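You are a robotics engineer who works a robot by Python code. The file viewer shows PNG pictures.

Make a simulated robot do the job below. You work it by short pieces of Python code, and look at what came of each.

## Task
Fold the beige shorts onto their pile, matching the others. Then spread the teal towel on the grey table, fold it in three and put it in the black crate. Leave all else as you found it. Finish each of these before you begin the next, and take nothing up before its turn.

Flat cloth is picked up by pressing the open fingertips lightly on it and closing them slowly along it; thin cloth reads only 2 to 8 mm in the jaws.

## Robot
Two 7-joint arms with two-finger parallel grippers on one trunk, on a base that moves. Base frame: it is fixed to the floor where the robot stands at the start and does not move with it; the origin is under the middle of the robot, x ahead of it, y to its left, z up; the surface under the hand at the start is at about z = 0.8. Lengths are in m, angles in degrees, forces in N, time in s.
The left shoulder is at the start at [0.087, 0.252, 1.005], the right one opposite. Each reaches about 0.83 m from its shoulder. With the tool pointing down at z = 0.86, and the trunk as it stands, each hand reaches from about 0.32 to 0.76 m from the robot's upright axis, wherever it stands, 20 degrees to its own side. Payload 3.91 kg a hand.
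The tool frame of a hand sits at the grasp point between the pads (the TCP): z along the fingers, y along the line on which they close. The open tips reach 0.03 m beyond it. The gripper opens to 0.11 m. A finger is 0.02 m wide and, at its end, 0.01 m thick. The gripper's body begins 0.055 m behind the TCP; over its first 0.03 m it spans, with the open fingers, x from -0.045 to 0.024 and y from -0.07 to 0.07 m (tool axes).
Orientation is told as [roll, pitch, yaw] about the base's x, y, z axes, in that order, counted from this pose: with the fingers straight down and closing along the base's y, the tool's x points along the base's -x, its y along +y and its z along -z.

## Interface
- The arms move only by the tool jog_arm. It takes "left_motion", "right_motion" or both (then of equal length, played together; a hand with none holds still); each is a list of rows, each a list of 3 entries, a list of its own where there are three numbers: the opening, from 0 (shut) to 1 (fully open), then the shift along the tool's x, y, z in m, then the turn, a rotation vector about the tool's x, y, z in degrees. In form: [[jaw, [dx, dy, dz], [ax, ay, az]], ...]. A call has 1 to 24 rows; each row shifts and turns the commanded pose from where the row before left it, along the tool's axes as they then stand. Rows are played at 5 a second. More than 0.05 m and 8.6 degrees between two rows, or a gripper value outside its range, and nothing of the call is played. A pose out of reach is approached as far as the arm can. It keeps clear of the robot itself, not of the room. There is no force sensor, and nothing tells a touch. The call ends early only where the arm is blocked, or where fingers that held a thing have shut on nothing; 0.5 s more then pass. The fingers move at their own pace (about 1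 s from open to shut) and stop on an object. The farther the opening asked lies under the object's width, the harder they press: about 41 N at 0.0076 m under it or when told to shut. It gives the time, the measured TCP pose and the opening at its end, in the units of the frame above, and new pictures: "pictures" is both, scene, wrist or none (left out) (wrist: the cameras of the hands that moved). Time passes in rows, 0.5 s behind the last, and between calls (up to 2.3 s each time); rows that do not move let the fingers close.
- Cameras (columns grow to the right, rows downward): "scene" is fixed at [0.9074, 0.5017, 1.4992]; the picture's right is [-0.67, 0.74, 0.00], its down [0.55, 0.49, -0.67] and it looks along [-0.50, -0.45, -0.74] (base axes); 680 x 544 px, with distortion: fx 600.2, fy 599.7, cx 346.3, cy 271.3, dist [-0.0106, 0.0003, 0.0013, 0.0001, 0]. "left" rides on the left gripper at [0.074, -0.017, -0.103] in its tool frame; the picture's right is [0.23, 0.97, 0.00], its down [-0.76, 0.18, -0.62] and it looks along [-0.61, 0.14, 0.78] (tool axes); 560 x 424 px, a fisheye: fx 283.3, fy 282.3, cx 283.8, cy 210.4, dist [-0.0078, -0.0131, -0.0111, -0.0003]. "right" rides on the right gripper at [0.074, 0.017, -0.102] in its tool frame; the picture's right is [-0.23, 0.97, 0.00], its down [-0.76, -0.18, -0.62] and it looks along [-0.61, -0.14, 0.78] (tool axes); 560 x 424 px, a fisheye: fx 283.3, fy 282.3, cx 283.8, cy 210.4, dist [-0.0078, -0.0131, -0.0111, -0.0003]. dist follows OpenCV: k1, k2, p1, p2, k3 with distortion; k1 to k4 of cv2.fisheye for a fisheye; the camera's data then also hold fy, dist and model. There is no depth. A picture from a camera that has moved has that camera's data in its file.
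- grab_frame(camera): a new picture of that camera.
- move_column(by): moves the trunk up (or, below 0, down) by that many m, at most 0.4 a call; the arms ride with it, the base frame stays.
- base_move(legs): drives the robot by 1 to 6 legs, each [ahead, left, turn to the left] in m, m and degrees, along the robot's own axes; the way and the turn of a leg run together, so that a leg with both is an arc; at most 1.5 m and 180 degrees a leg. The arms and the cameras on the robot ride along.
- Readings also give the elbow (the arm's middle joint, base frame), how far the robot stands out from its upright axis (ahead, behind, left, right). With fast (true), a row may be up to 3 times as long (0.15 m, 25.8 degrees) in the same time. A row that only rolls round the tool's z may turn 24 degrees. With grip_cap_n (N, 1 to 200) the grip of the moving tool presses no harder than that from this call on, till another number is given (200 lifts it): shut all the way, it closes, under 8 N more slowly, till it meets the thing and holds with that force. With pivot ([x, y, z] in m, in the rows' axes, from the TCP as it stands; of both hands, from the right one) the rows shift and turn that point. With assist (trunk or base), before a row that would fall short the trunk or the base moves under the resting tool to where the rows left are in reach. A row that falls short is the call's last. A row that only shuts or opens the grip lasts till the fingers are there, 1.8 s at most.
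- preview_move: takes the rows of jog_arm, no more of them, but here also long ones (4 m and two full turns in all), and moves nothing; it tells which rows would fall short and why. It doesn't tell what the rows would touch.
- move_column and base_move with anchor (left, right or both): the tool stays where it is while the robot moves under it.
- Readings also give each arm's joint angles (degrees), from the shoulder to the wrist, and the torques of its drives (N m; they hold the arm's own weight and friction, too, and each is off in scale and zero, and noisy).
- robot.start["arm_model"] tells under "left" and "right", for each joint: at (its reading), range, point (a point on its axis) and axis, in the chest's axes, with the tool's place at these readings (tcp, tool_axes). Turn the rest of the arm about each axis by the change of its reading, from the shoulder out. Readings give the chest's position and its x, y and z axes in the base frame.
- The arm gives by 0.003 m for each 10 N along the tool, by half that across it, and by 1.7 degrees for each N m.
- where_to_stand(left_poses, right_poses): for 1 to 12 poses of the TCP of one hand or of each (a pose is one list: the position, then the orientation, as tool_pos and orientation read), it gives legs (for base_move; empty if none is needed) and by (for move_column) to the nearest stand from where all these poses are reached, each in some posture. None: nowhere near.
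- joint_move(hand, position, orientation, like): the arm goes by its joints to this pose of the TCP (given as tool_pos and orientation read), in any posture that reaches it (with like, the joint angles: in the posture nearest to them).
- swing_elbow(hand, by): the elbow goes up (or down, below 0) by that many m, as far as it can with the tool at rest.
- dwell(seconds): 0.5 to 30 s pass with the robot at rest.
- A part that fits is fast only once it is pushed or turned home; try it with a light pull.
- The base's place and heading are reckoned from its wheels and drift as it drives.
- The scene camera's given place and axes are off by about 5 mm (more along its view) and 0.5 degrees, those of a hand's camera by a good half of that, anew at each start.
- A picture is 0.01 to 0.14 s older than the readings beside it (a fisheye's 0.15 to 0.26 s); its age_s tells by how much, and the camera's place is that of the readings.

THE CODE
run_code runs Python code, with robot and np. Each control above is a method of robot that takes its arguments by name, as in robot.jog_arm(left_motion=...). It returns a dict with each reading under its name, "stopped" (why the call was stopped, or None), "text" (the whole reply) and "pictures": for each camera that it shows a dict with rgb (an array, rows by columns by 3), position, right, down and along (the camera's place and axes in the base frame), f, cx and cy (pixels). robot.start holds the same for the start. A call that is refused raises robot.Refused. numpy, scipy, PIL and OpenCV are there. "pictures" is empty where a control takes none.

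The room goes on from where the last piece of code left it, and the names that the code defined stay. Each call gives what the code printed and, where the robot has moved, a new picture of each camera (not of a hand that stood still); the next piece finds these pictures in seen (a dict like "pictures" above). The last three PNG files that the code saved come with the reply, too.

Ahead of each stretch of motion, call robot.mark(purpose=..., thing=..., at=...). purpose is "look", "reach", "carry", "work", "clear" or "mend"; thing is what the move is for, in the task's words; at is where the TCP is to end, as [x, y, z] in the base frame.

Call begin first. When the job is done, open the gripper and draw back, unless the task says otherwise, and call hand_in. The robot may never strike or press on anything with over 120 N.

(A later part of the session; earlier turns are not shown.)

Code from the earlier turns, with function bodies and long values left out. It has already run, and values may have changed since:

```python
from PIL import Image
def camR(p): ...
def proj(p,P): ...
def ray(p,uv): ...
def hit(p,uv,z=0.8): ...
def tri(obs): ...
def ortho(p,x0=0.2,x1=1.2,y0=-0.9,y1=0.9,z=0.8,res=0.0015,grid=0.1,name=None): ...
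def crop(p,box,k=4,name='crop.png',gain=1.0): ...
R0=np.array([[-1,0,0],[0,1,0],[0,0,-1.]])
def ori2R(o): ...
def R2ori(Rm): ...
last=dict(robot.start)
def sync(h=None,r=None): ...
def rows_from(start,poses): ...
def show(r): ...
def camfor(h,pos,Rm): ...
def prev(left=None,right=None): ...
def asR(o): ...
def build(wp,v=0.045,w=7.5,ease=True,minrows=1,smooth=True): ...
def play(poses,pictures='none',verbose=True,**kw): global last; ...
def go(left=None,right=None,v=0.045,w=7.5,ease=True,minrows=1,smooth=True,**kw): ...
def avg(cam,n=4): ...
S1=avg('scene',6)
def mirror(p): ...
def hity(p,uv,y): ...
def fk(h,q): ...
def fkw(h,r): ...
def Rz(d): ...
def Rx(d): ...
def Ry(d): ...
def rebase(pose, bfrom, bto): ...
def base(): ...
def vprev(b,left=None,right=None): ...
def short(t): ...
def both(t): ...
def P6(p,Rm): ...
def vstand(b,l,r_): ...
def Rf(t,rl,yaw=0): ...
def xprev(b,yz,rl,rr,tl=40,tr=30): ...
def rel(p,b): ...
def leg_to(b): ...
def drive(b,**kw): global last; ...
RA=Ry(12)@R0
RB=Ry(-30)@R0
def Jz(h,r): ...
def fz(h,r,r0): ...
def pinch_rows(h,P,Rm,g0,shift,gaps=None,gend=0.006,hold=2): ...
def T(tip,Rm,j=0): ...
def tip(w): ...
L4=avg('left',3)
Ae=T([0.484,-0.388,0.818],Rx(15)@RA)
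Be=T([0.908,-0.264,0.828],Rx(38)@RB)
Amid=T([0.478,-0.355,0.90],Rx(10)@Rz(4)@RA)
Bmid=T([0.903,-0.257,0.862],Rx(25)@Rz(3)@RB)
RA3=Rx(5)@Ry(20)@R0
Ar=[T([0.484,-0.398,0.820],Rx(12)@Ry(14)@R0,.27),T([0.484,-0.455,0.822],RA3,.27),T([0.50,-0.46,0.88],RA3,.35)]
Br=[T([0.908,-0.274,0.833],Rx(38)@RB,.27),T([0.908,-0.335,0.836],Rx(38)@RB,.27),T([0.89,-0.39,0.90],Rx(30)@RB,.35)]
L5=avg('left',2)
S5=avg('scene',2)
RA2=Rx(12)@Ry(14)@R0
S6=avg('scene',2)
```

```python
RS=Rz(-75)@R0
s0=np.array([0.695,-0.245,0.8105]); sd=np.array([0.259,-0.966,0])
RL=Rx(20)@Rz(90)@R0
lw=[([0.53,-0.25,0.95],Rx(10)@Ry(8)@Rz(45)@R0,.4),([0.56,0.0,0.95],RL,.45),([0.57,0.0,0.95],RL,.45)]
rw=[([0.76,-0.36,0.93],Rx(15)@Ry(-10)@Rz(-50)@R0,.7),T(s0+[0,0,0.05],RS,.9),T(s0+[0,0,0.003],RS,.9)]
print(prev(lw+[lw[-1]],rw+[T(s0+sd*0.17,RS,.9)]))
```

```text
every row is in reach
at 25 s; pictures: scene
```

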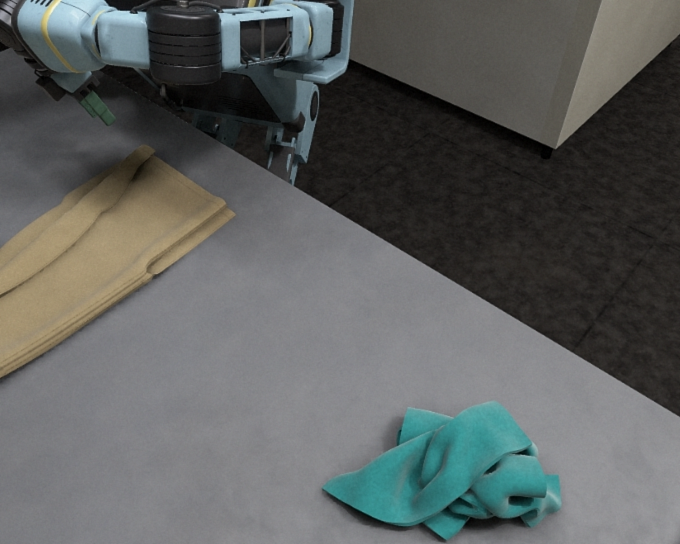

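```python
robot.mark(purpose='mend',thing='beige shorts, turned-back side seam',at=[0.74,-0.41,0.84])
r=go(left=lw,right=rw)
R7=avg('right',3); S7=avg('scene',2); L7=avg('left',2)
crop(R7,(100,60,480,280),3,'c1.png',gain=1.2)
ortho(R7,0.45,1.0,-0.6,-0.1,z=0.81,res=0.0007,grid=0.05,name='o2.png');
```

```text
t 29.1 stopped None base [0.1908, -0.5076, 25.6] chest [0.2522, -0.4782, 1.0172]
  left [0.5695, -0.0002, 0.949] [0.1, -20.2, 90.1] gap 0.0478 q [156.0, 42.4, -111.5, 98.1, -86.3, 96.0, -65.0] elbow [0.2799, 0.041, 1.1309] tau [24.66, -2.39, 6.16, -0.71, -0.35, 0.21, -0.14]
  right [0.6949, -0.2451, 0.8434] [0.1, 0.0, -75.1] gap 0.0974 q [128.3, 4.9, -89.3, 71.4, -87.7, 91.8, -12.7] elbow [0.6759, -0.5528, 1.023] tau [19.6, -0.49, 7.13, -0.02, -0.07, -0.11, 0.03]
  err {'left': array([-0.0005, -0.0002, -0.001 ]), 'right': array([-0.0001, -0.0001, -0.0001])}
at 29 s; pictures: scene, right, left, c1.png, o2.png
```

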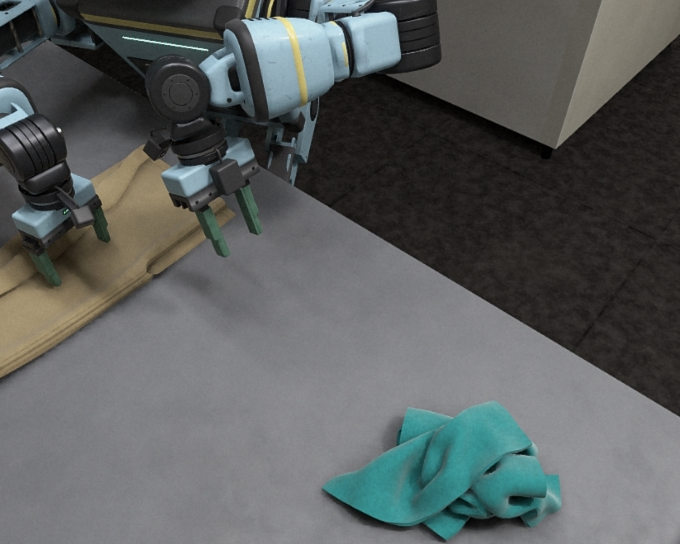

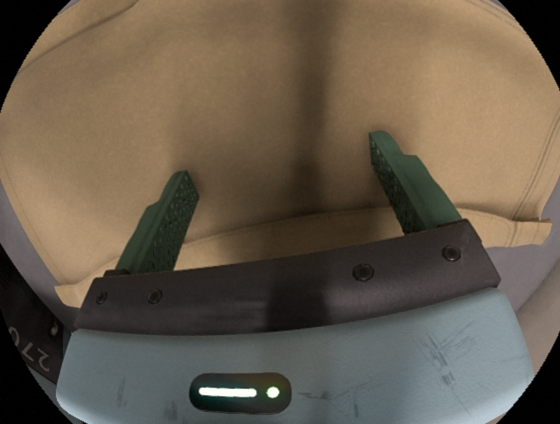

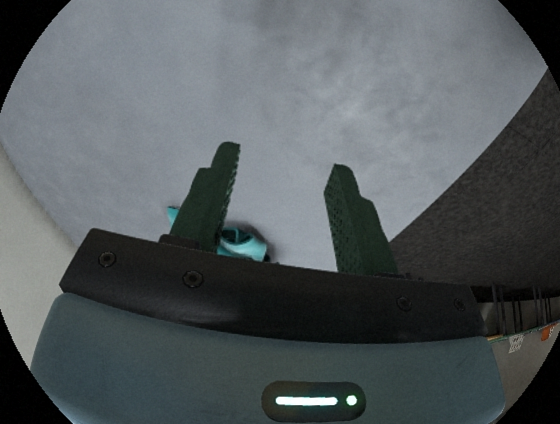

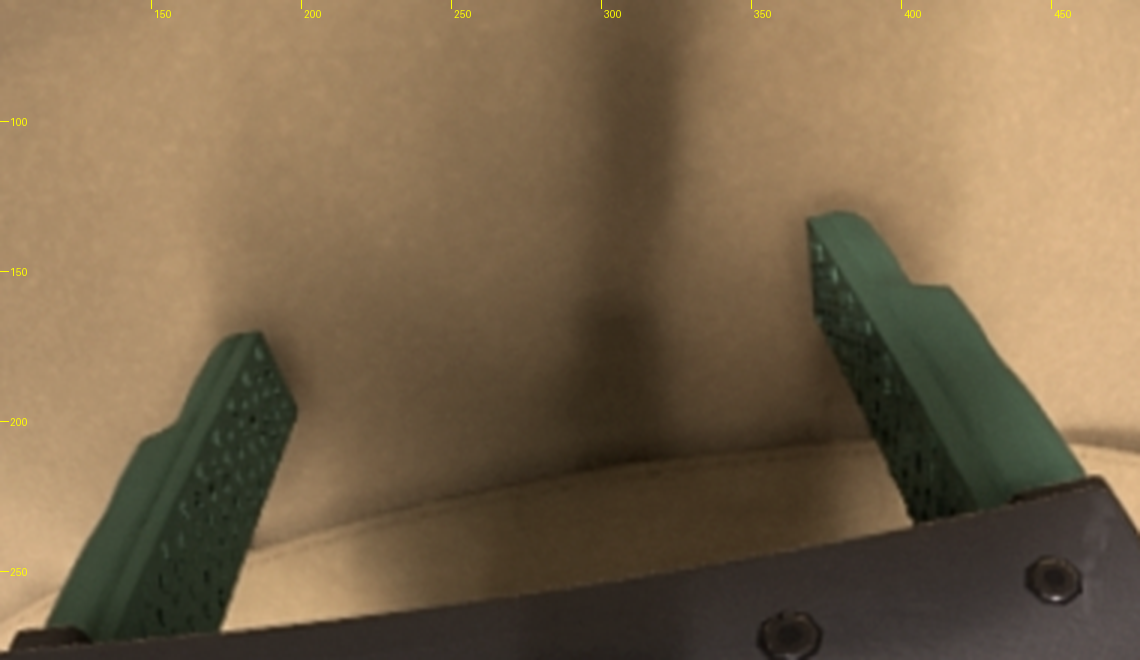

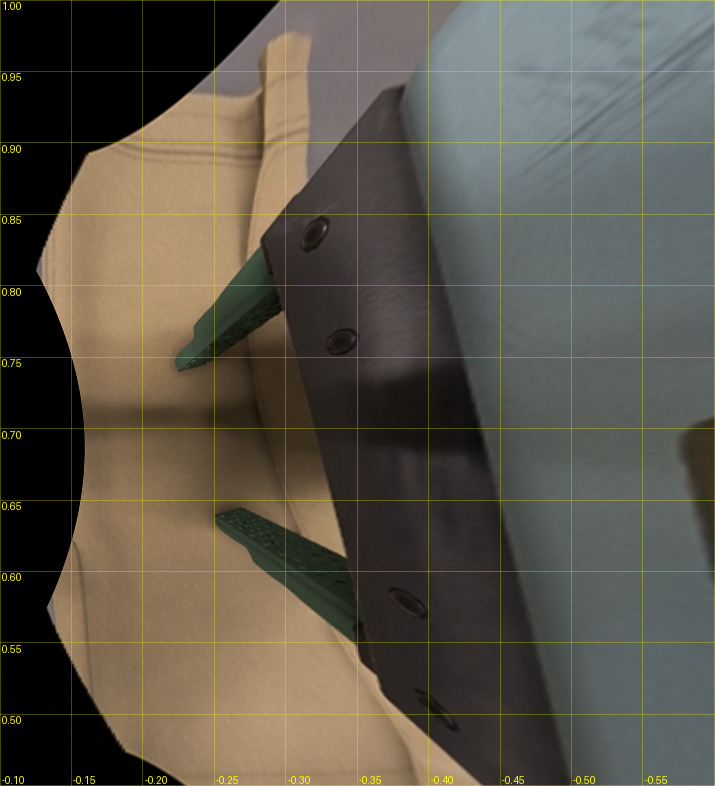

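```python
s1=s0.copy(); s1[2]=0.8098
r=go(right=[T(s1+sd*0.015,RS,.9),T(s1+sd*0.09,RS,.9),T(s1+sd*0.15+[0,0,0.006],RS,.9),T(s1+sd*0.175+[0,0,0.04],RS,.9)],v=0.016)
R8=avg('right',3); S8=avg('scene',2)
ortho(S8,0.35,1.0,-0.6,0.1,z=0.808,res=0.0008,grid=0.05,name='o3.png');
```

```text
t 32.4 stopped None base [0.1907, -0.5076, 25.6] chest [0.2521, -0.4783, 1.017]
  left [0.5695, -0.0005, 0.9494] [0.1, -20.2, 90.1] gap 0.0478 q [157.3, 42.1, -113.1, 98.1, -85.4, 95.0, -65.2] elbow [0.2799, 0.0389, 1.1351] tau [24.6, -2.6, 6.37, -1.41, -0.44, 0.36, -0.11]
  right [0.7401, -0.4148, 0.8796] [0.3, 0.1, -75.1] gap 0.0974 q [131.8, 34.4, -87.6, 98.1, -84.2, 95.0, -15.3] elbow [0.708, -0.7211, 1.0389] tau [17.5, -1.45, 8.08, -0.8, -0.09, 0.04, 0.02]
  err {'right': array([-0.0002, -0.0008, -0.0002])}
at 32 s; pictures: scene, right, o3.png
```

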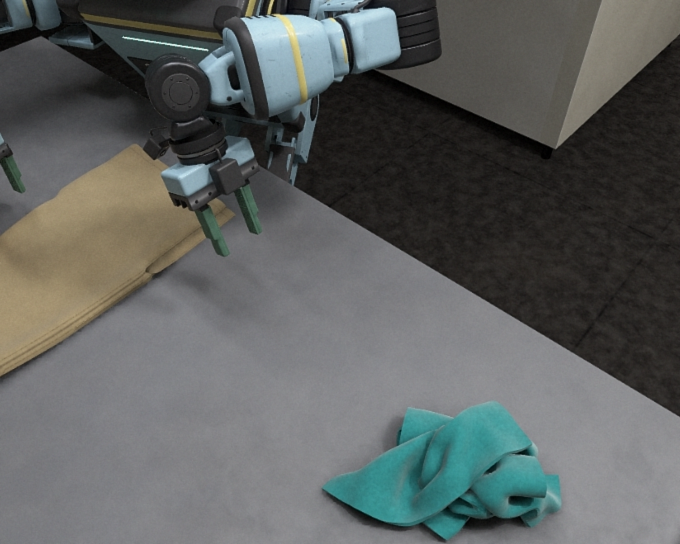

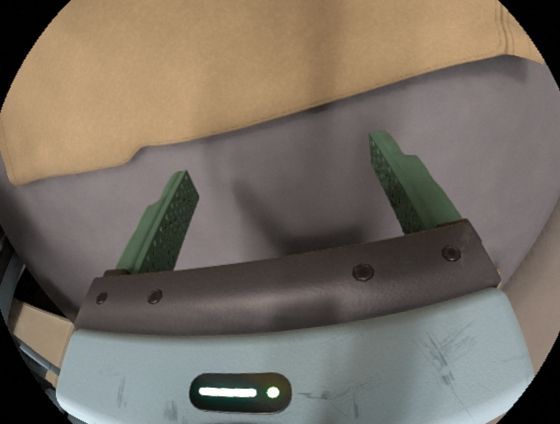

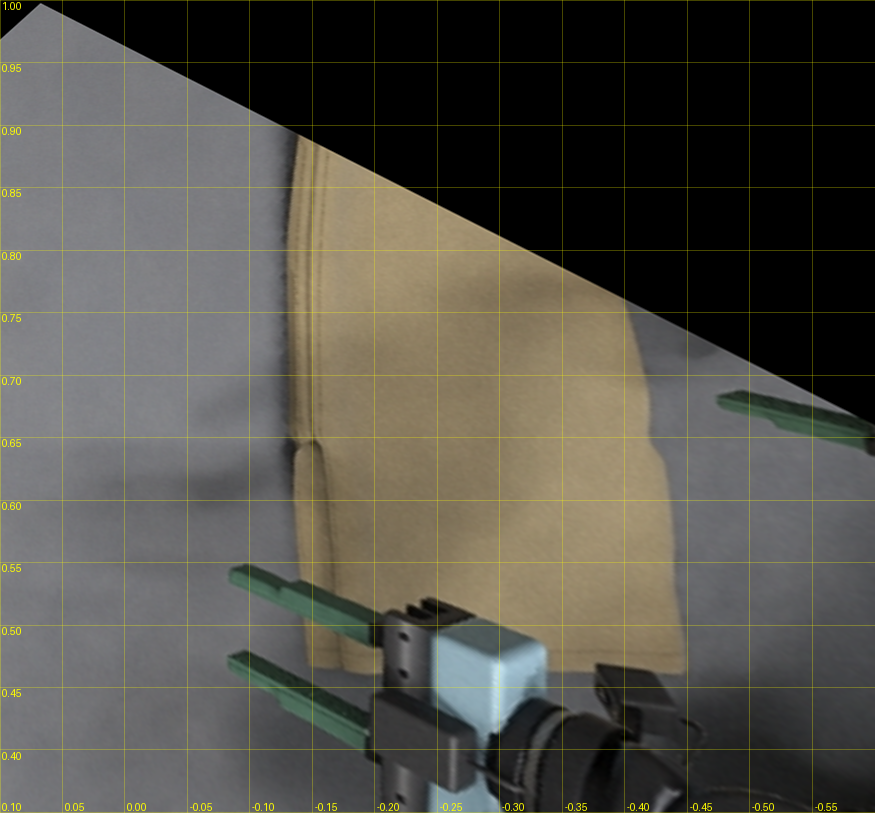

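```python
crop(L4,(255,100,335,180),10,'c1.png',gain=2.2); crop(L5,(255,100,335,180),10,'c2.png',gain=2.5)
ortho(R8,0.4,1.0,-0.6,-0.1,z=0.809,res=0.0007,grid=0.05,name='o2.png');
```

```text
at 32 s; pictures: c1.png, c2.png, o2.png
```

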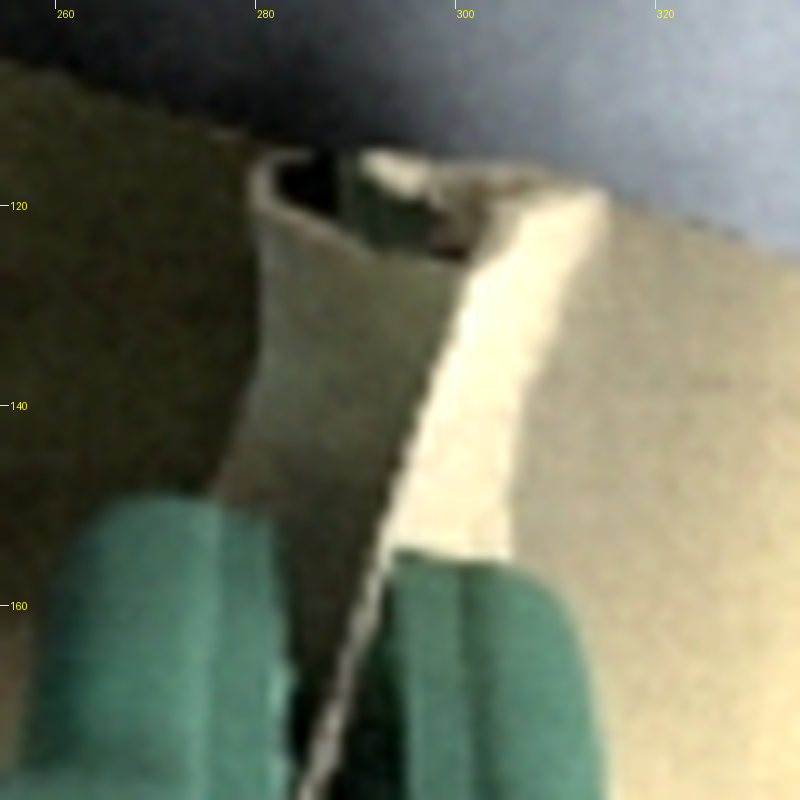

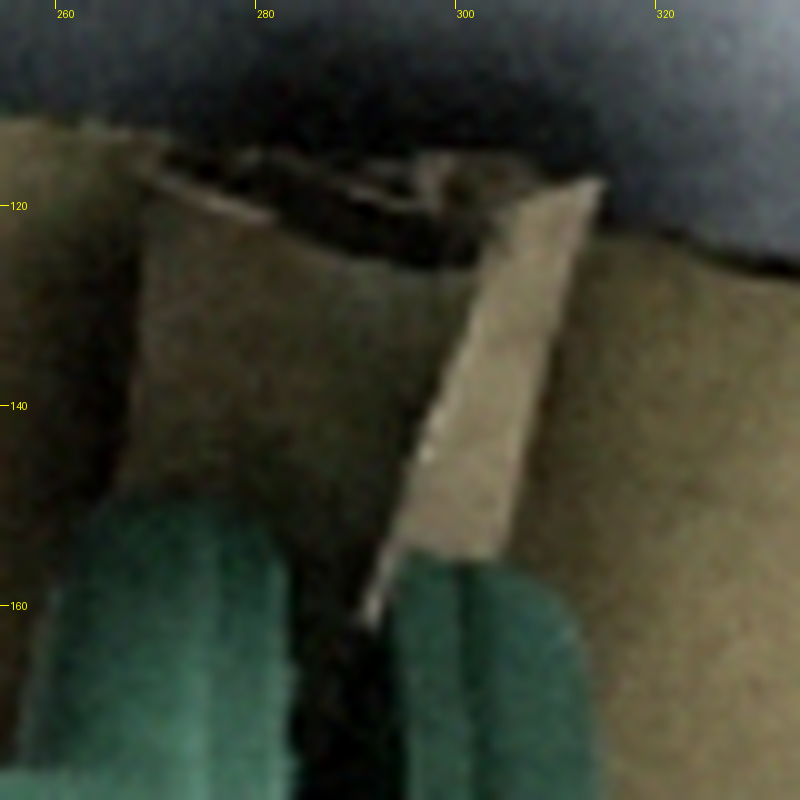

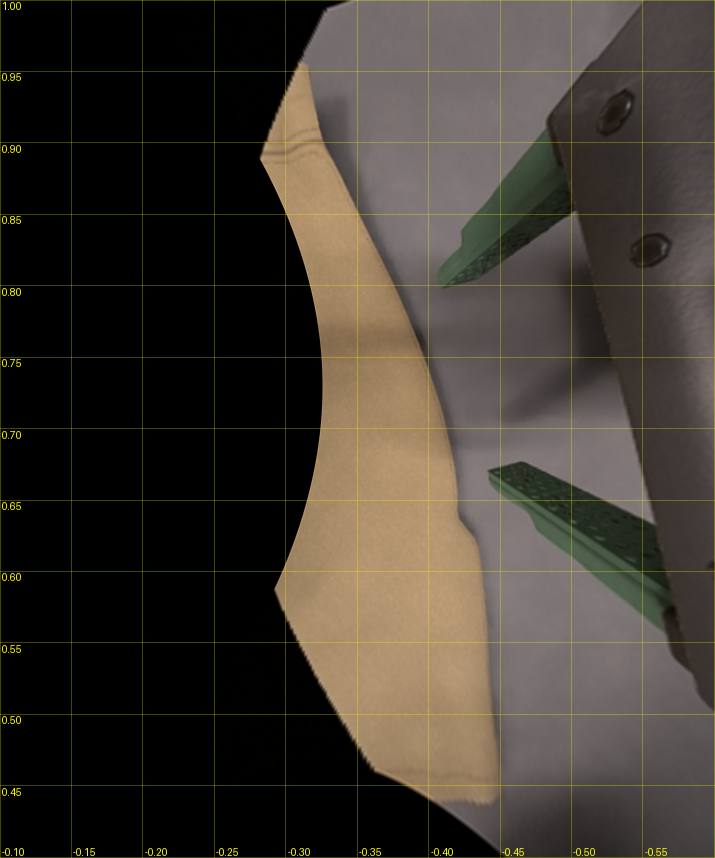

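```python
crop(S6,(100,0,360,200),4,'c1.png',gain=1.6)
def lay(tl,tr,rl,rr,xl=0.983,xr=0.772):
    ys=[-0.835,-0.77,-0.68,-0.582]; zs=[1.095,1.04,0.95,0.856]
    f=[0,0.25,0.6,1]
    l=[T([xl,y,z],Rf(tl,rl[0]+(rl[1]-rl[0])*k)) for y,z,k in zip(ys,zs,f)]
    r_=[T([xr,y,z],Rf(tr,rr[0]+(rr[1]-rr[0])*k,180)) for y,z,k in zip(ys,zs,f)]
    return l,r_
def pick(tl,tr,z=0.806,x=0.66):
    return T([x,-0.172,z],Rx(tl)@Rz(90)@R0), T([x,-0.383,z],Rx(tr)@Rz(-90)@R0)
for tl,tr in ((35,25),(30,20),(25,15)):
  pl,pr=pick(tl,tr); ul,ur=pick(tl,tr,1.05)
  print('pick',tl,tr,both(prev([pl,ul],[pr,ur])))
  for b in ([0.215,-0.50,-22],[0.215,-0.46,-28],[0.225,-0.54,-15],[0.2,-0.42,-35]):
    l,r_=lay(tl,tr,(-60,-35),(-35,-10))
    l=[rebase(w,b,base()) for w in l]; r_=[rebase(w,b,base()) for w in r_]
    print('  ',b,both(prev([pick(tl,tr,0.95)[0]]+l,[pick(tl,tr,0.95)[1]]+r_)))
```

```text
pick 35 25 ok
   [0.215, -0.5, -22] ok
   [0.215, -0.46, -28] ok
   [0.225, -0.54, -15] ok
   [0.2, -0.42, -35] right r5  meet the robot's body 0.077/5.0
pick 30 20 ok
   [0.215, -0.5, -22] ok
   [0.215, -0.46, -28] ok
   [0.225, -0.54, -15] ok
   [0.2, -0.42, -35] right r4  meet the robot's body 0.113/8.0
pick 25 15 ok
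   [0.215, -0.5, -22] left r2 the arm is stretched 0.007/2.0
   [0.215, -0.46, -28] left r3 (1 is at the shoulder) 0.073/5.0 | right r5 uld meet the other arm 0.112/9.0
   [0.225, -0.54, -15] left r2 the arm is stretched 0.012/3.0
   [0.2, -0.42, -35] left r2 the arm is stretched 0.01/2.0 | right r2  meet the robot's body 0.022/4.0
at 32 s; pictures: scene, c1.png
```

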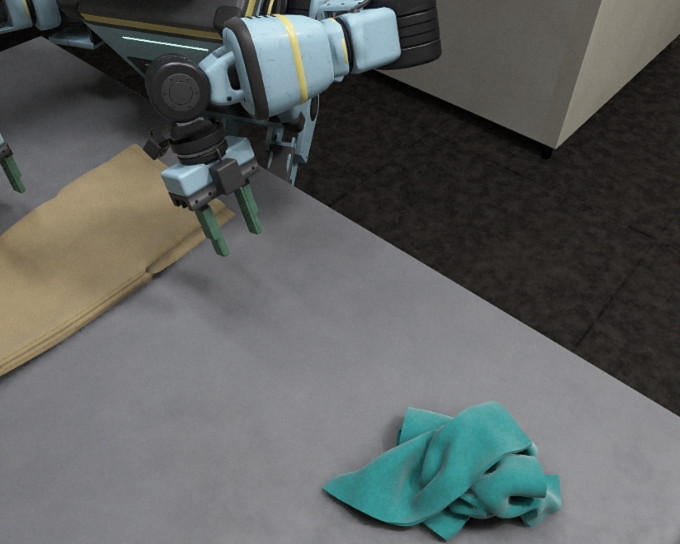

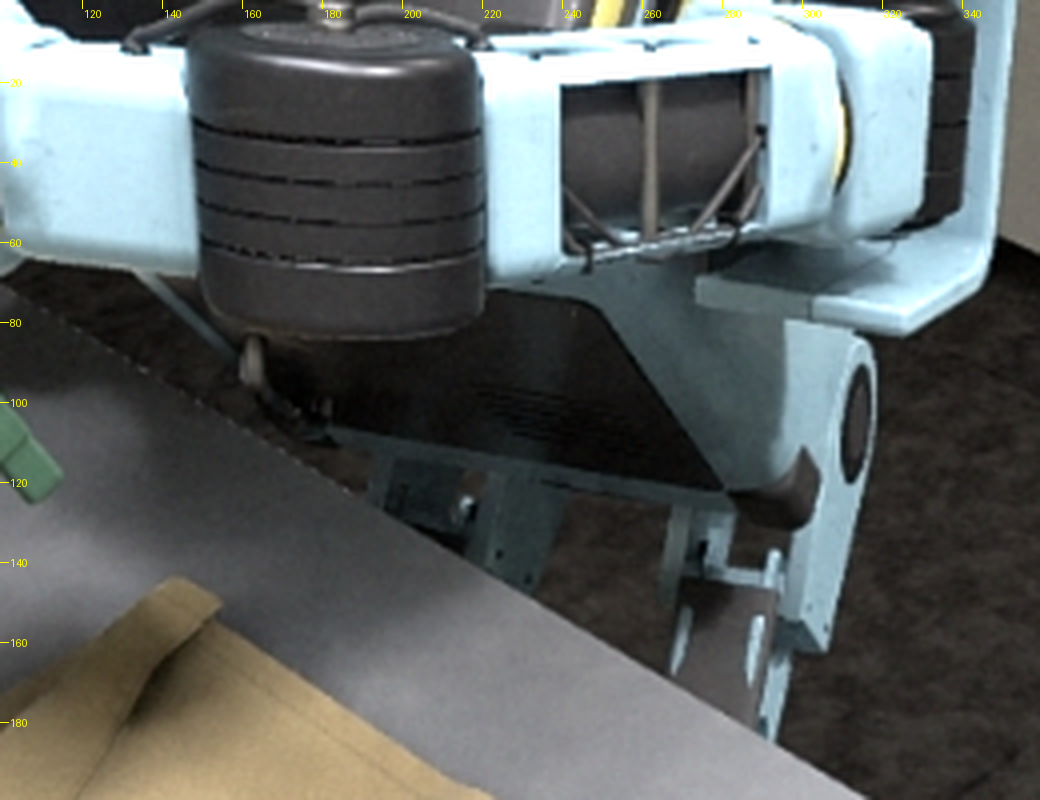

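```python
def inbase(p,b):
    q=dict(p); Tm=Rz(-b[2]); q['position']=Tm@(p['position']-[b[0],b[1],0])
    for k in ('right','down','along'): q[k]=Tm@p[k]
    return q
Sa=inbase(S1,[0.0012,-0.0006,0]); Sb=inbase(S6,[0.1908,-0.5076,25.6])
for a,b in [((490,146),(248,75)),((510,194),(280,122)),((536,189),(300.5,111)),((523,237),(306,162))]:
    print(tri([(Sa,a),(Sb,b)]))
print('edge by right cam',hit(R8,(10,235)).round(3),'scene',hit(S8,(200,131)).round(3))
for tl,tr in ((32,22),):
  for b in ([0.2,-0.50,-22],[0.2,-0.48,-24],[0.21,-0.52,-18],[0.19,-0.49,-24]):
   for rl,rr in (((-60,-35),(-35,-10)),((-60,-45),(-45,-25))):
    l,r_=lay(tl,tr,rl,rr)
    l=[rebase(w,b,base()) for w in l]; r_=[rebase(w,b,base()) for w in r_]
    print('  ',b,rl,rr,both(prev([pick(tl,tr,0.95)[0]]+l,[pick(tl,tr,0.95)[1]]+r_)))
```

```text
(array([0.17655499, 0.15108556, 0.93541201]), [0.5, 0.3])
(array([0.03062229, 0.14242577, 0.74025092]), [0.7, 0.5])
(array([0.00922675, 0.18289605, 0.76202302]), [0.2, 0.1])
(array([-0.08336103,  0.1530373 ,  0.54786023]), [0.1, 0.2])
edge by right cam [ 0.341 -0.541  0.8  ] scene [ 0.346 -0.395  0.8  ]
   [0.2, -0.5, -22] (-60, -35) (-35, -10) left r2 the arm is stretched 0.005/1.0
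   [0.2, -0.5, -22] (-60, -45) (-45, -25) left r2 the arm is stretched 0.005/1.0 | right r5  meet the robot's body 0.087/6.0
   [0.2, -0.48, -24] (-60, -35) (-35, -10) left r2 the arm is stretched 0.009/2.0
   [0.2, -0.48, -24] (-60, -45) (-45, -25) left r2 the arm is stretched 0.009/2.0 | right r5  meet the robot's body 0.077/5.0
   [0.21, -0.52, -18] (-60, -35) (-35, -10) left r2 the arm is stretched 0.005/1.0
   [0.21, -0.52, -18] (-60, -45) (-45, -25) left r2 the arm is stretched 0.005/1.0 | right r5  meet the robot's body 0.041/3.0
   [0.19, -0.49, -24] (-60, -35) (-35, -10) left r2 the arm is stretched 0.011/2.0
   [0.19, -0.49, -24] (-60, -45) (-45, -25) left r2 the arm is stretched 0.011/2.0 | right r5  meet the robot's body 0.121/7.0
at 32 s; pictures: scene
```

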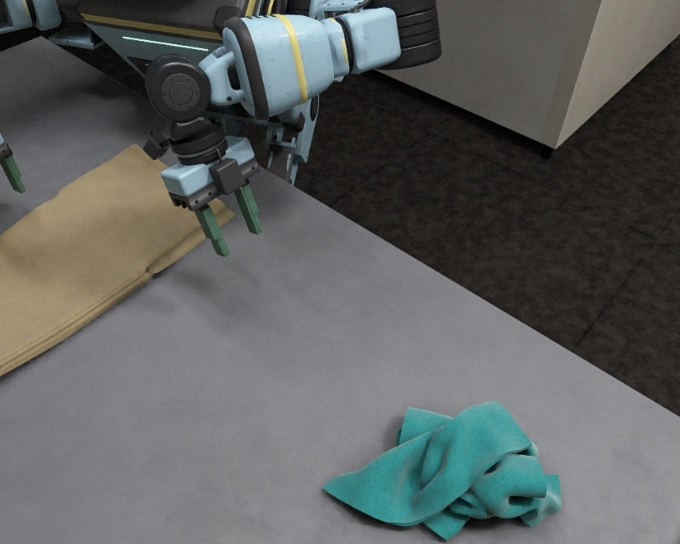

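```python
b2=[0.188,-0.495,-22]
l,r_=lay(38,27,(-62,-35),(-35,-10))
l=[rebase(w,b2,base()) for w in l]; r_=[rebase(w,b2,base()) for w in r_]
print(both(prev([pick(30,20,0.95)[0]]+l,[pick(30,20,0.95)[1]]+r_)))
RC1=Rx(30)@Rz(90)@R0; RC2=Rx(20)@Rz(-90)@R0
c1=np.array([0.66,-0.163,0.807]); c2=np.array([0.66,-0.375,0.8105]); J=0.06/0.11
lw=[T(c1+[-0.01,0.02,0.06],RC1,J),T(c1+[0,0,0.022],RC1,J)]; rw=[T(c2+[0.02,-0.015,0.04],Rx(15)@Rz(-86)@R0,.65),T(c2+[0,0,0.018],RC2,J)]
t=prev(lw+[T(c1,RC1,J)],rw+[T(c2,RC2,J)]); print(t)
if 'every row' in t:
    robot.mark(purpose='reach',thing='beige shorts, both edges at the crotch line',at=list(T(c2,RC2)[0]))
    r=go(left=lw,right=rw,v=0.04)
    L9=avg('left',2); R9=avg('right',2); S9=avg('scene',2)
    ortho(L9,0.45,0.9,-0.45,0.0,z=0.806,res=0.0007,grid=0.05,name='o1.png');
    ortho(R9,0.45,0.9,-0.6,-0.15,z=0.81,res=0.0007,grid=0.05,name='o2.png');
```

```text
left r2 the arm is stretched 0.004/1.0
every row is in reach
t 34.2 stopped None base [0.1908, -0.5076, 25.6] chest [0.2526, -0.4781, 1.0159]
  left [0.6601, -0.1781, 0.8542] [0.0, -29.7, 90.2] gap 0.0599 q [145.3, 9.4, -113.7, 87.9, -89.0, 93.5, -41.8] elbow [0.4331, -0.0821, 1.1059] tau [28.96, 1.89, 5.61, -1.32, -0.51, 0.36, -0.17]
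  right [0.6599, -0.3856, 0.8563] [0.0, 20.3, -90.1] gap 0.0605 q [124.5, 40.5, -83.3, 119.0, -92.7, 76.0, 14.6] elbow [0.7049, -0.7552, 1.0031] tau [16.1, -1.59, 7.86, -0.68, -0.05, -0.27, -0.05]
  err {'left': array([ 0.0001, -0.0001, -0.0008]), 'right': array([-0.0001, -0.0003, -0.0004])}
at 34 s; pictures: scene, right, left, o1.png, o2.png
```

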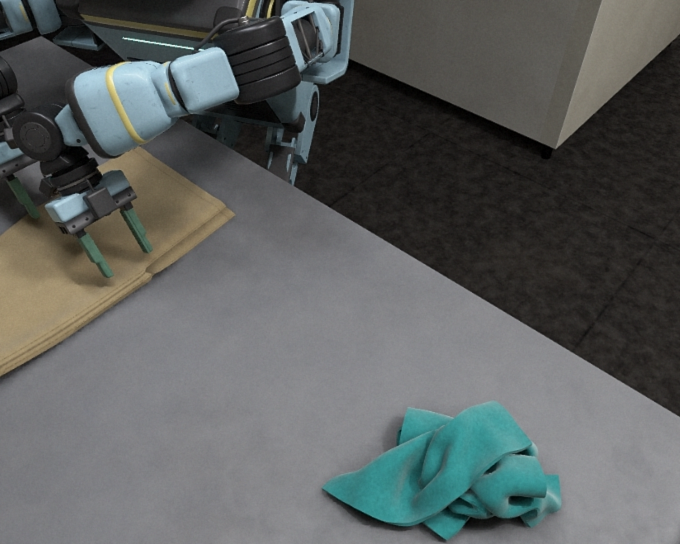

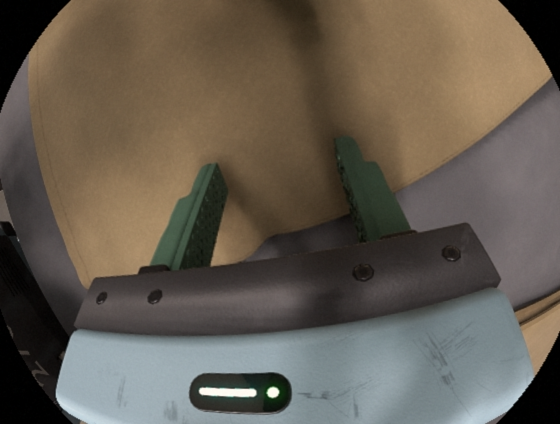

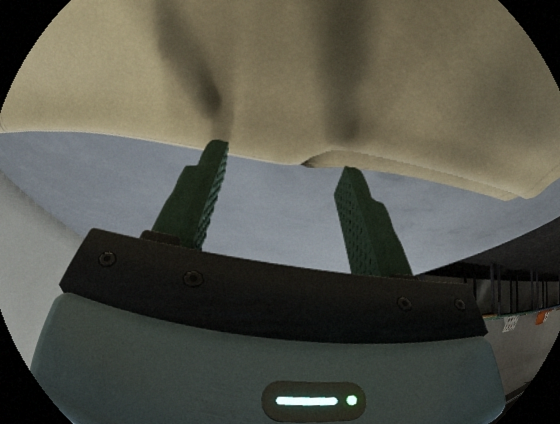

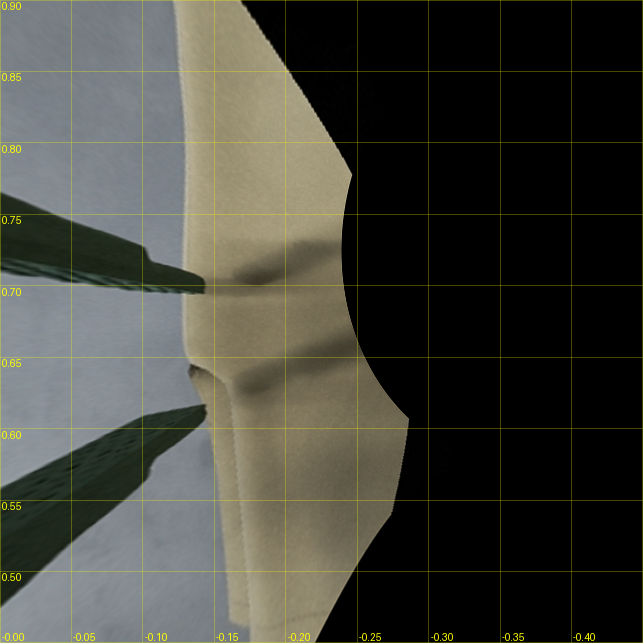

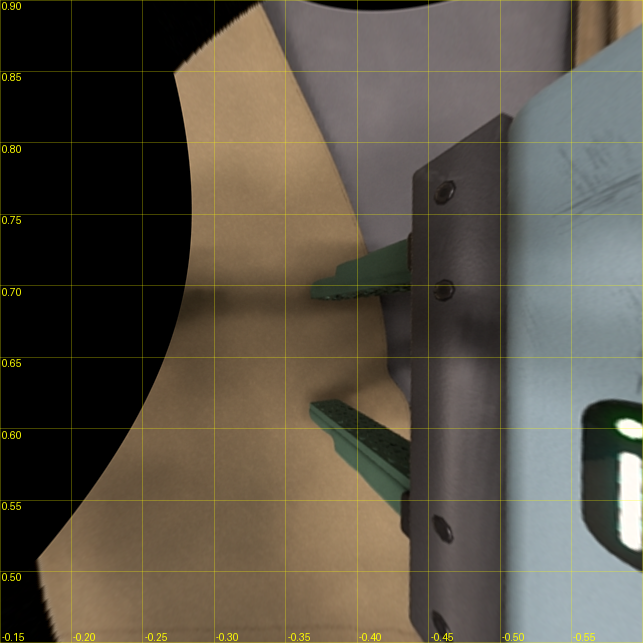

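```python
c1=np.array([0.662,-0.163,0.8035]); c2=np.array([0.662,-0.376,0.8065])
r0=last
r=go(left=[T(c1,RC1,J)],right=[T(c2,RC2,J)],v=0.01)
print('F',fz('left',r,r0),fz('right',r,r0))
```

```text
t 35.4 stopped None base [0.1907, -0.5076, 25.6] chest [0.2512, -0.4785, 1.0178]
  left [0.6609, -0.1779, 0.8321] [-0.1, -29.9, 90.2] gap 0.0599 q [142.8, 8.7, -115.0, 87.3, -90.9, 91.9, -40.9] elbow [0.4379, -0.0838, 1.094] tau [24.24, 1.29, 4.54, -1.11, -0.15, 0.01, -0.18]
  right [0.6614, -0.3864, 0.8394] [0.0, 20.5, -89.9] gap 0.0605 q [123.0, 40.9, -85.2, 118.9, -94.9, 73.8, 13.9] elbow [0.7052, -0.758, 0.9971] tau [12.16, 0.08, 4.51, -0.53, -0.22, 0.53, -0.07]
  err {'left': array([-0.0011,  0.0001,  0.0026]), 'right': array([-0.0006, -0.0001,  0.0047])}
F 7.946849534220494 9.701930772431737
at 35 s; pictures: scene, right, left
```

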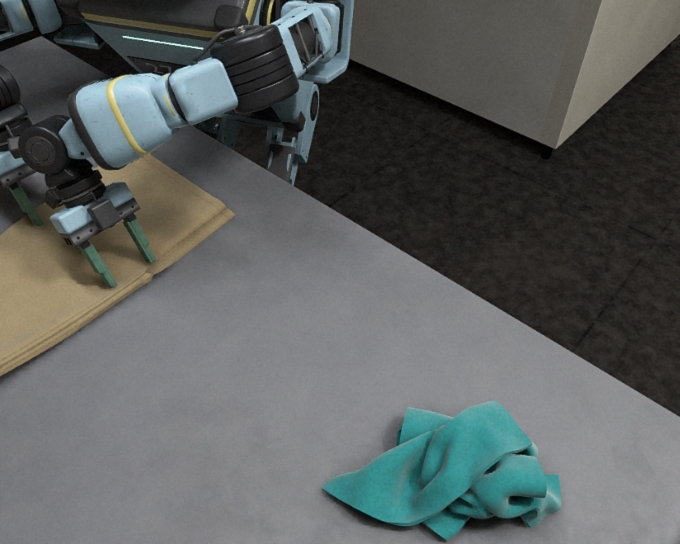

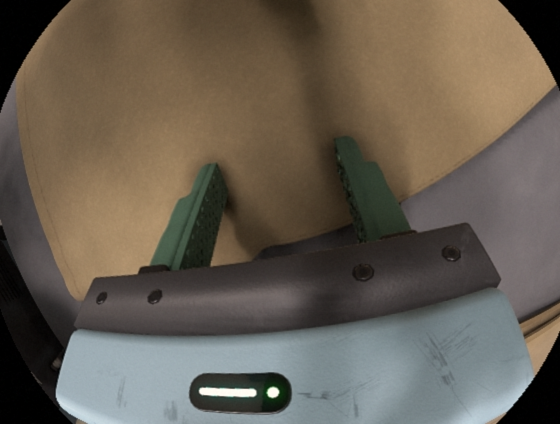

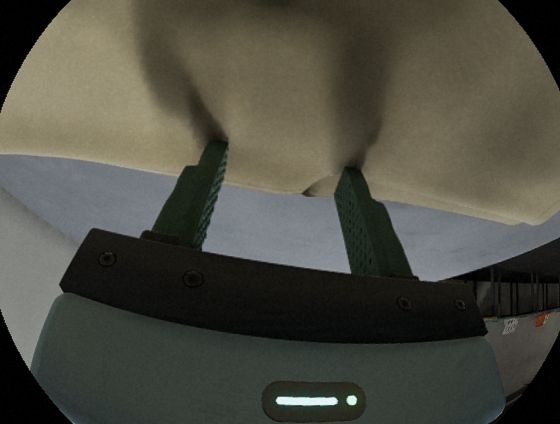

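```python
robot.mark(purpose='work',thing='beige shorts, pinch at the crotch line',at=list(T(c2,RC2)[0]))
S10=avg('scene',2)
gs=[0.055,0.05,0.045,0.04,0.035]
r=play(dict(left=[T(c1,RC1,g/0.11) for g in gs],right=[T(c2,RC2,g/0.11) for g in gs]))
S11=avg('scene',3)
im=np.concatenate([S10['rgb'][130:390,0:260],S11['rgb'][130:390,0:260]],1)
Image.fromarray(im).resize((1560,780),Image.LANCZOS).save('c1.png')
```

```text
t 37.6 stopped None base [0.1908, -0.5076, 25.6] chest [0.2513, -0.4787, 1.0177]
  left [0.661, -0.1783, 0.8321] [0.1, -30.2, 90.2] gap 0.0343 q [142.8, 8.5, -115.0, 87.2, -90.9, 92.2, -40.8] elbow [0.4391, -0.0851, 1.0941] tau [24.16, 1.28, 4.94, -1.18, -0.17, 0.06, -0.08]
  right [0.6615, -0.3861, 0.8394] [0.1, 20.1, -89.8] gap 0.0342 q [123.1, 40.6, -85.2, 118.7, -94.8, 74.2, 13.9] elbow [0.7051, -0.7558, 0.9969] tau [11.79, -1.43, 4.15, 0.05, -0.08, 0.39, 0.0]
  err {'left': array([-0.001 , -0.0003,  0.0026]), 'right': array([-0.0005,  0.0002,  0.0047])}
at 38 s; pictures: scene, right, left, c1.png
```

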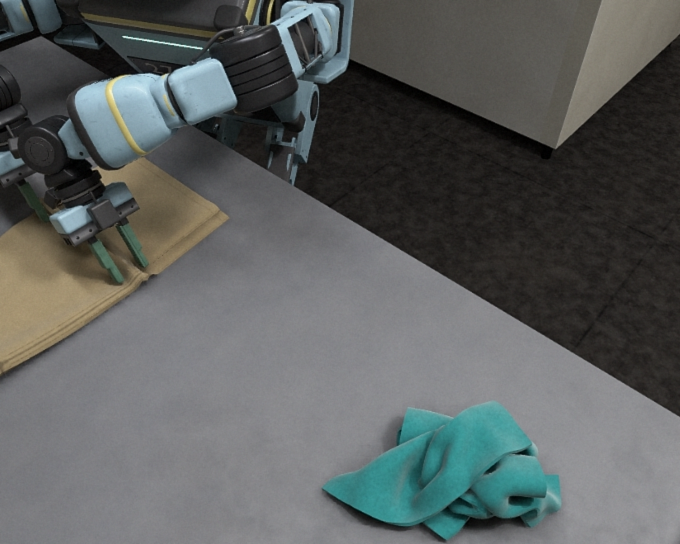

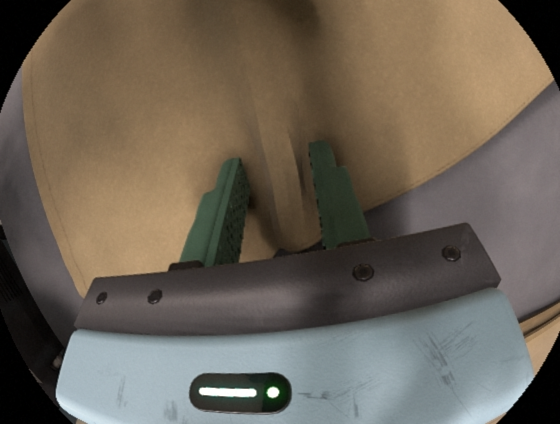

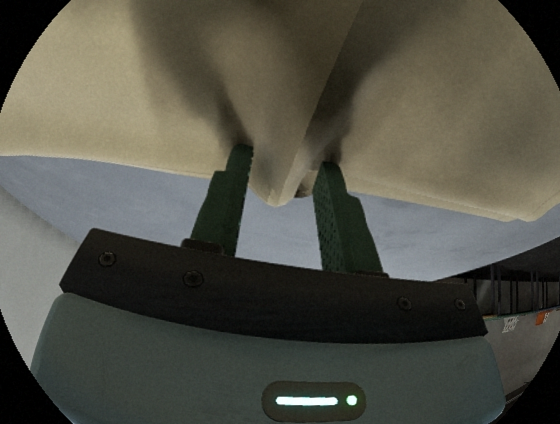

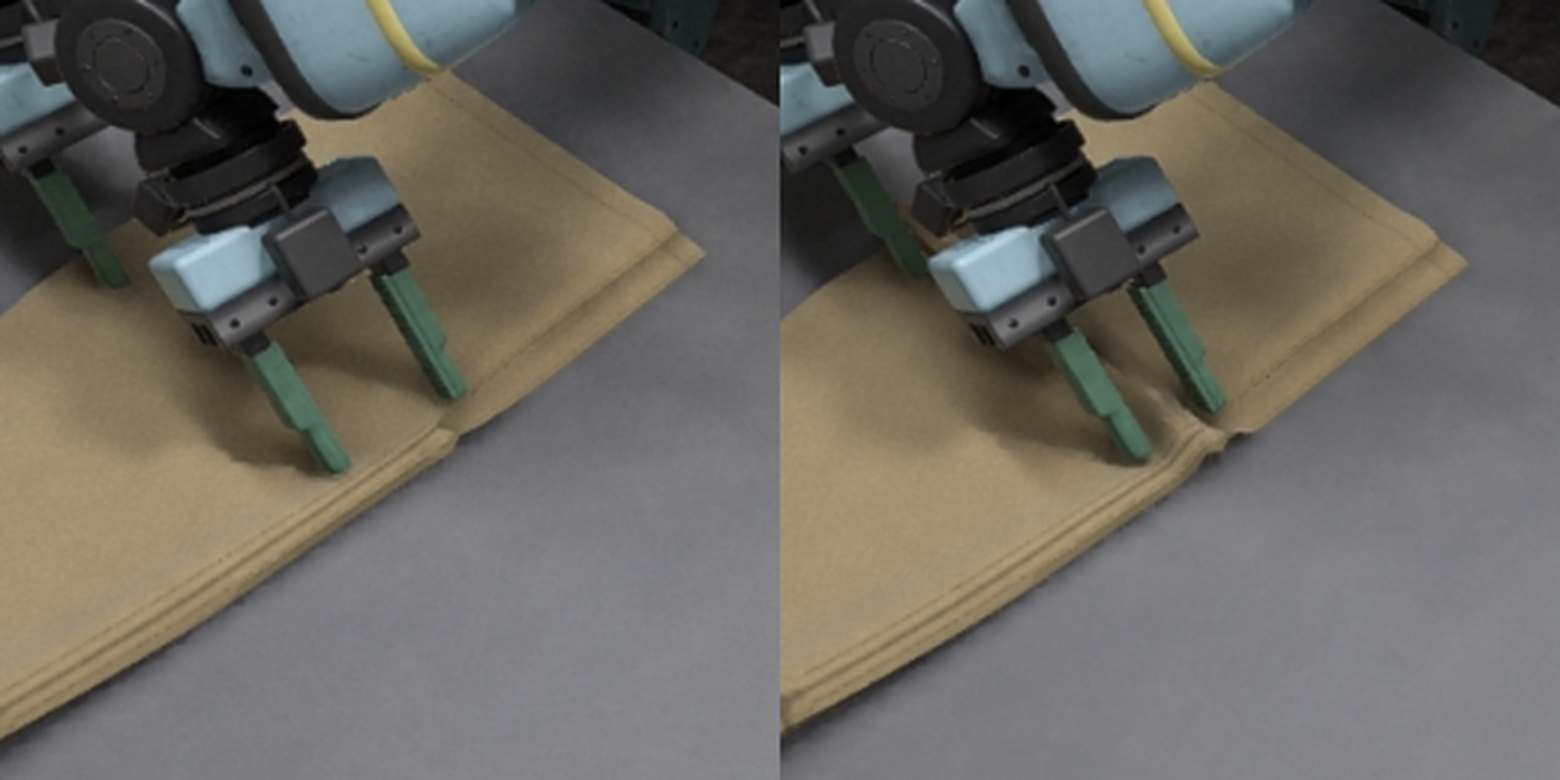

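```python
gs=[0.03,0.025,0.02,0.015,0,0]
r=play(dict(left=[T(c1,RC1,g/0.11) for g in gs],right=[T(c2,RC2,g/0.11) for g in gs]))
```

```text
t 40.6 stopped None base [0.1908, -0.5076, 25.6] chest [0.2513, -0.4786, 1.0177]
  left [0.661, -0.1787, 0.8325] [-0.5, -30.0, 90.4] gap 0.0068 q [142.9, 8.8, -114.9, 87.6, -91.2, 91.9, -40.4] elbow [0.4379, -0.0841, 1.094] tau [23.69, 1.5, 4.02, -0.29, 0.13, 0.19, -0.19]
  right [0.6614, -0.3863, 0.8396] [-0.1, 20.5, -89.9] gap 0.0114 q [122.8, 40.9, -85.0, 118.8, -94.7, 73.9, 13.8] elbow [0.7049, -0.7571, 0.9958] tau [11.24, 0.12, 4.0, -0.21, -0.21, 0.67, -0.08]
  err {'left': array([-0.001 , -0.0007,  0.003 ]), 'right': array([-0.0006, -0.    ,  0.0049])}
at 41 s; pictures: scene, right, left
```

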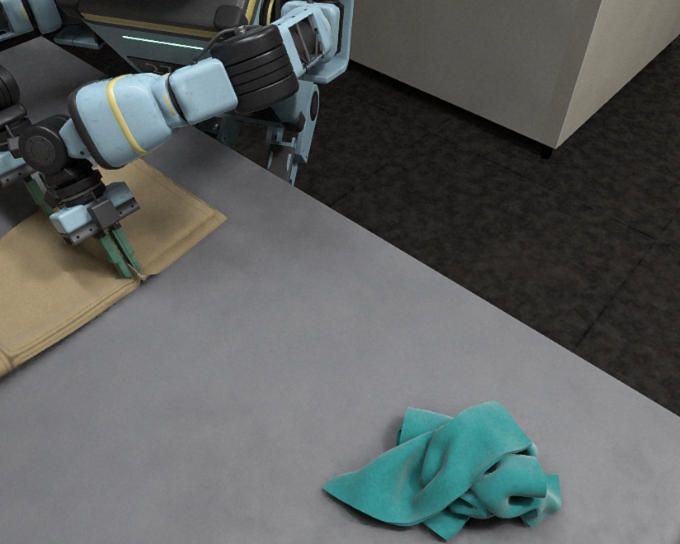

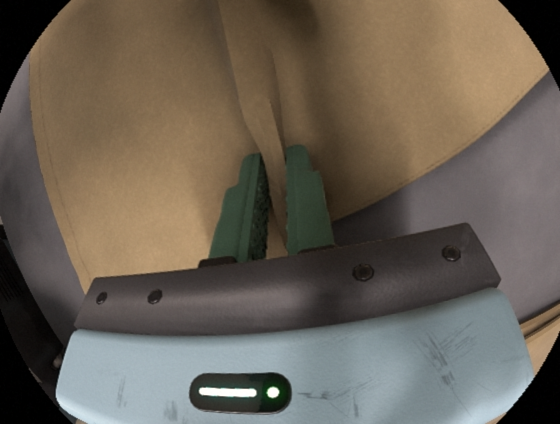

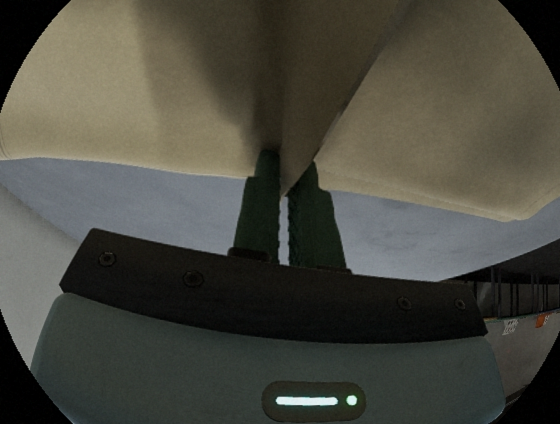

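```python
t1=np.array(last['left_tool_pos'])+0.03*RC1[:,2]; t2=np.array(last['right_tool_pos'])+0.03*RC2[:,2]
D=np.linalg.norm((t1-t2)[:2]); print(t1,t2,D)
def pair(c,ang,tl,tr,rl,rr,j=0):
    """c: mid point of tips; ang: world turn from the pile attitude (90 = as picked up)"""
    u=Rz(ang)@[1,0,0]
    return T(np.array(c)+u*D/2,Rz(ang)@Rf(tl,rl),j), T(np.array(c)-u*D/2,Rz(ang)@Rf(tr,rr,180),j)
print(R2ori(pair([0.66,-0.27,0.81],90,30,20,0,0)[0][1]),R2ori(pair([0.66,-0.27,0.81],90,30,20,0,0)[1][1]))
b2=[0.188,-0.50,-22]; bn=base(); dh=bn[2]-b2[2]
up1=pair([0.662,-0.27,0.89],90,30,20,0,0)
up2=pair([0.70,-0.27,1.02],82,34,24,-22,-14)
for rl0,rr0,tl,tr in ((-62,-35,40,28),(-68,-40,42,30)):
  carry_w=pair([0.83,-0.81,1.12],3,tl,tr,rl0+5,rr0)
  carry=[rebase(w,b2,bn) for w in carry_w]
  lays=[pair([0.885,y,z],0,tl,tr,rl0+(-35-rl0)*k,rr0+(-10-rr0)*k) for y,z,k in zip([-0.835,-0.77,-0.68,-0.582],[1.095,1.04,0.95,0.856],[0,.25,.6,1])]
  l=[up1[0],up2[0],carry[0]]+[rebase(w[0],b2,bn) for w in lays]; r_=[up1[1],up2[1],carry[1]]+[rebase(w[1],b2,bn) for w in lays]
  print(tip(carry[0]).round(3),both(prev(l,r_)))
```

```text
[ 0.661      -0.1637      0.80651924] [ 0.6614     -0.3760394   0.81140922] 0.21233977245522992
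[ 6.36110936e-15 -3.00000000e+01  9.00000000e+01] [  0.  20. -90.]
[ 0.92  -0.161  1.12 ] left r4 the arm is stretched 0.005/0.0
[ 0.92  -0.161  1.12 ] ok
at 41 s; pictures: scene
```

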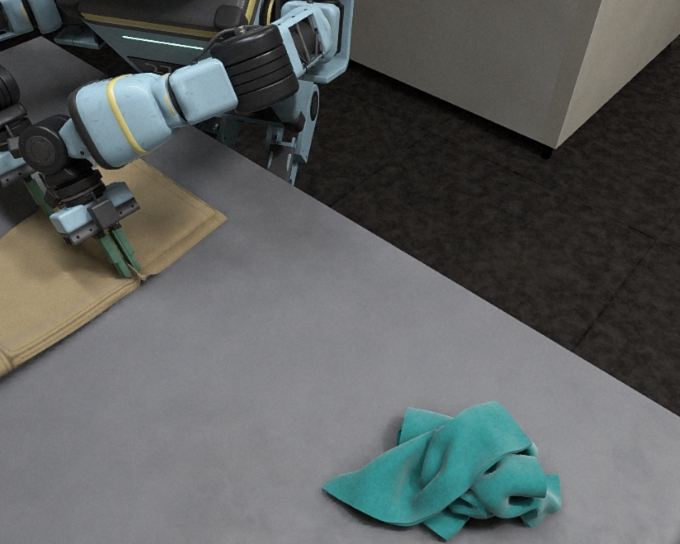

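```python
robot.mark(purpose='carry',thing='beige shorts, folded across, onto their pile',at=[0.76,-0.58,0.88])
r=go(left=[up1[0]],right=[up1[1]],v=0.025)
S12=avg('scene',3); crop(S12,(0,100,300,400),3,'c1.png',gain=1.3)
```

```text
t 42.1 stopped None base [0.1908, -0.5076, 25.6] chest [0.2526, -0.478, 1.0168]
  left [0.6609, -0.1786, 0.9157] [-0.1, -29.7, 90.3] gap 0.0068 q [150.7, 9.6, -111.0, 86.0, -84.7, 97.6, -45.7] elbow [0.4221, -0.0869, 1.1379] tau [28.47, 2.03, 5.41, -2.31, -0.6, 0.7, -0.13]
  right [0.6618, -0.3861, 0.9181] [-0.2, 20.0, -89.8] gap 0.0108 q [130.1, 39.5, -78.9, 116.4, -84.9, 81.4, 13.4] elbow [0.7051, -0.7501, 1.033] tau [15.29, -1.6, 7.49, -0.98, -0.14, -0.18, -0.05]
  err {'left': array([-0.0011,  0.0002, -0.0003]), 'right': array([-0.0002,  0.0003, -0.0001])}
at 42 s; pictures: scene, right, left, c1.png
```

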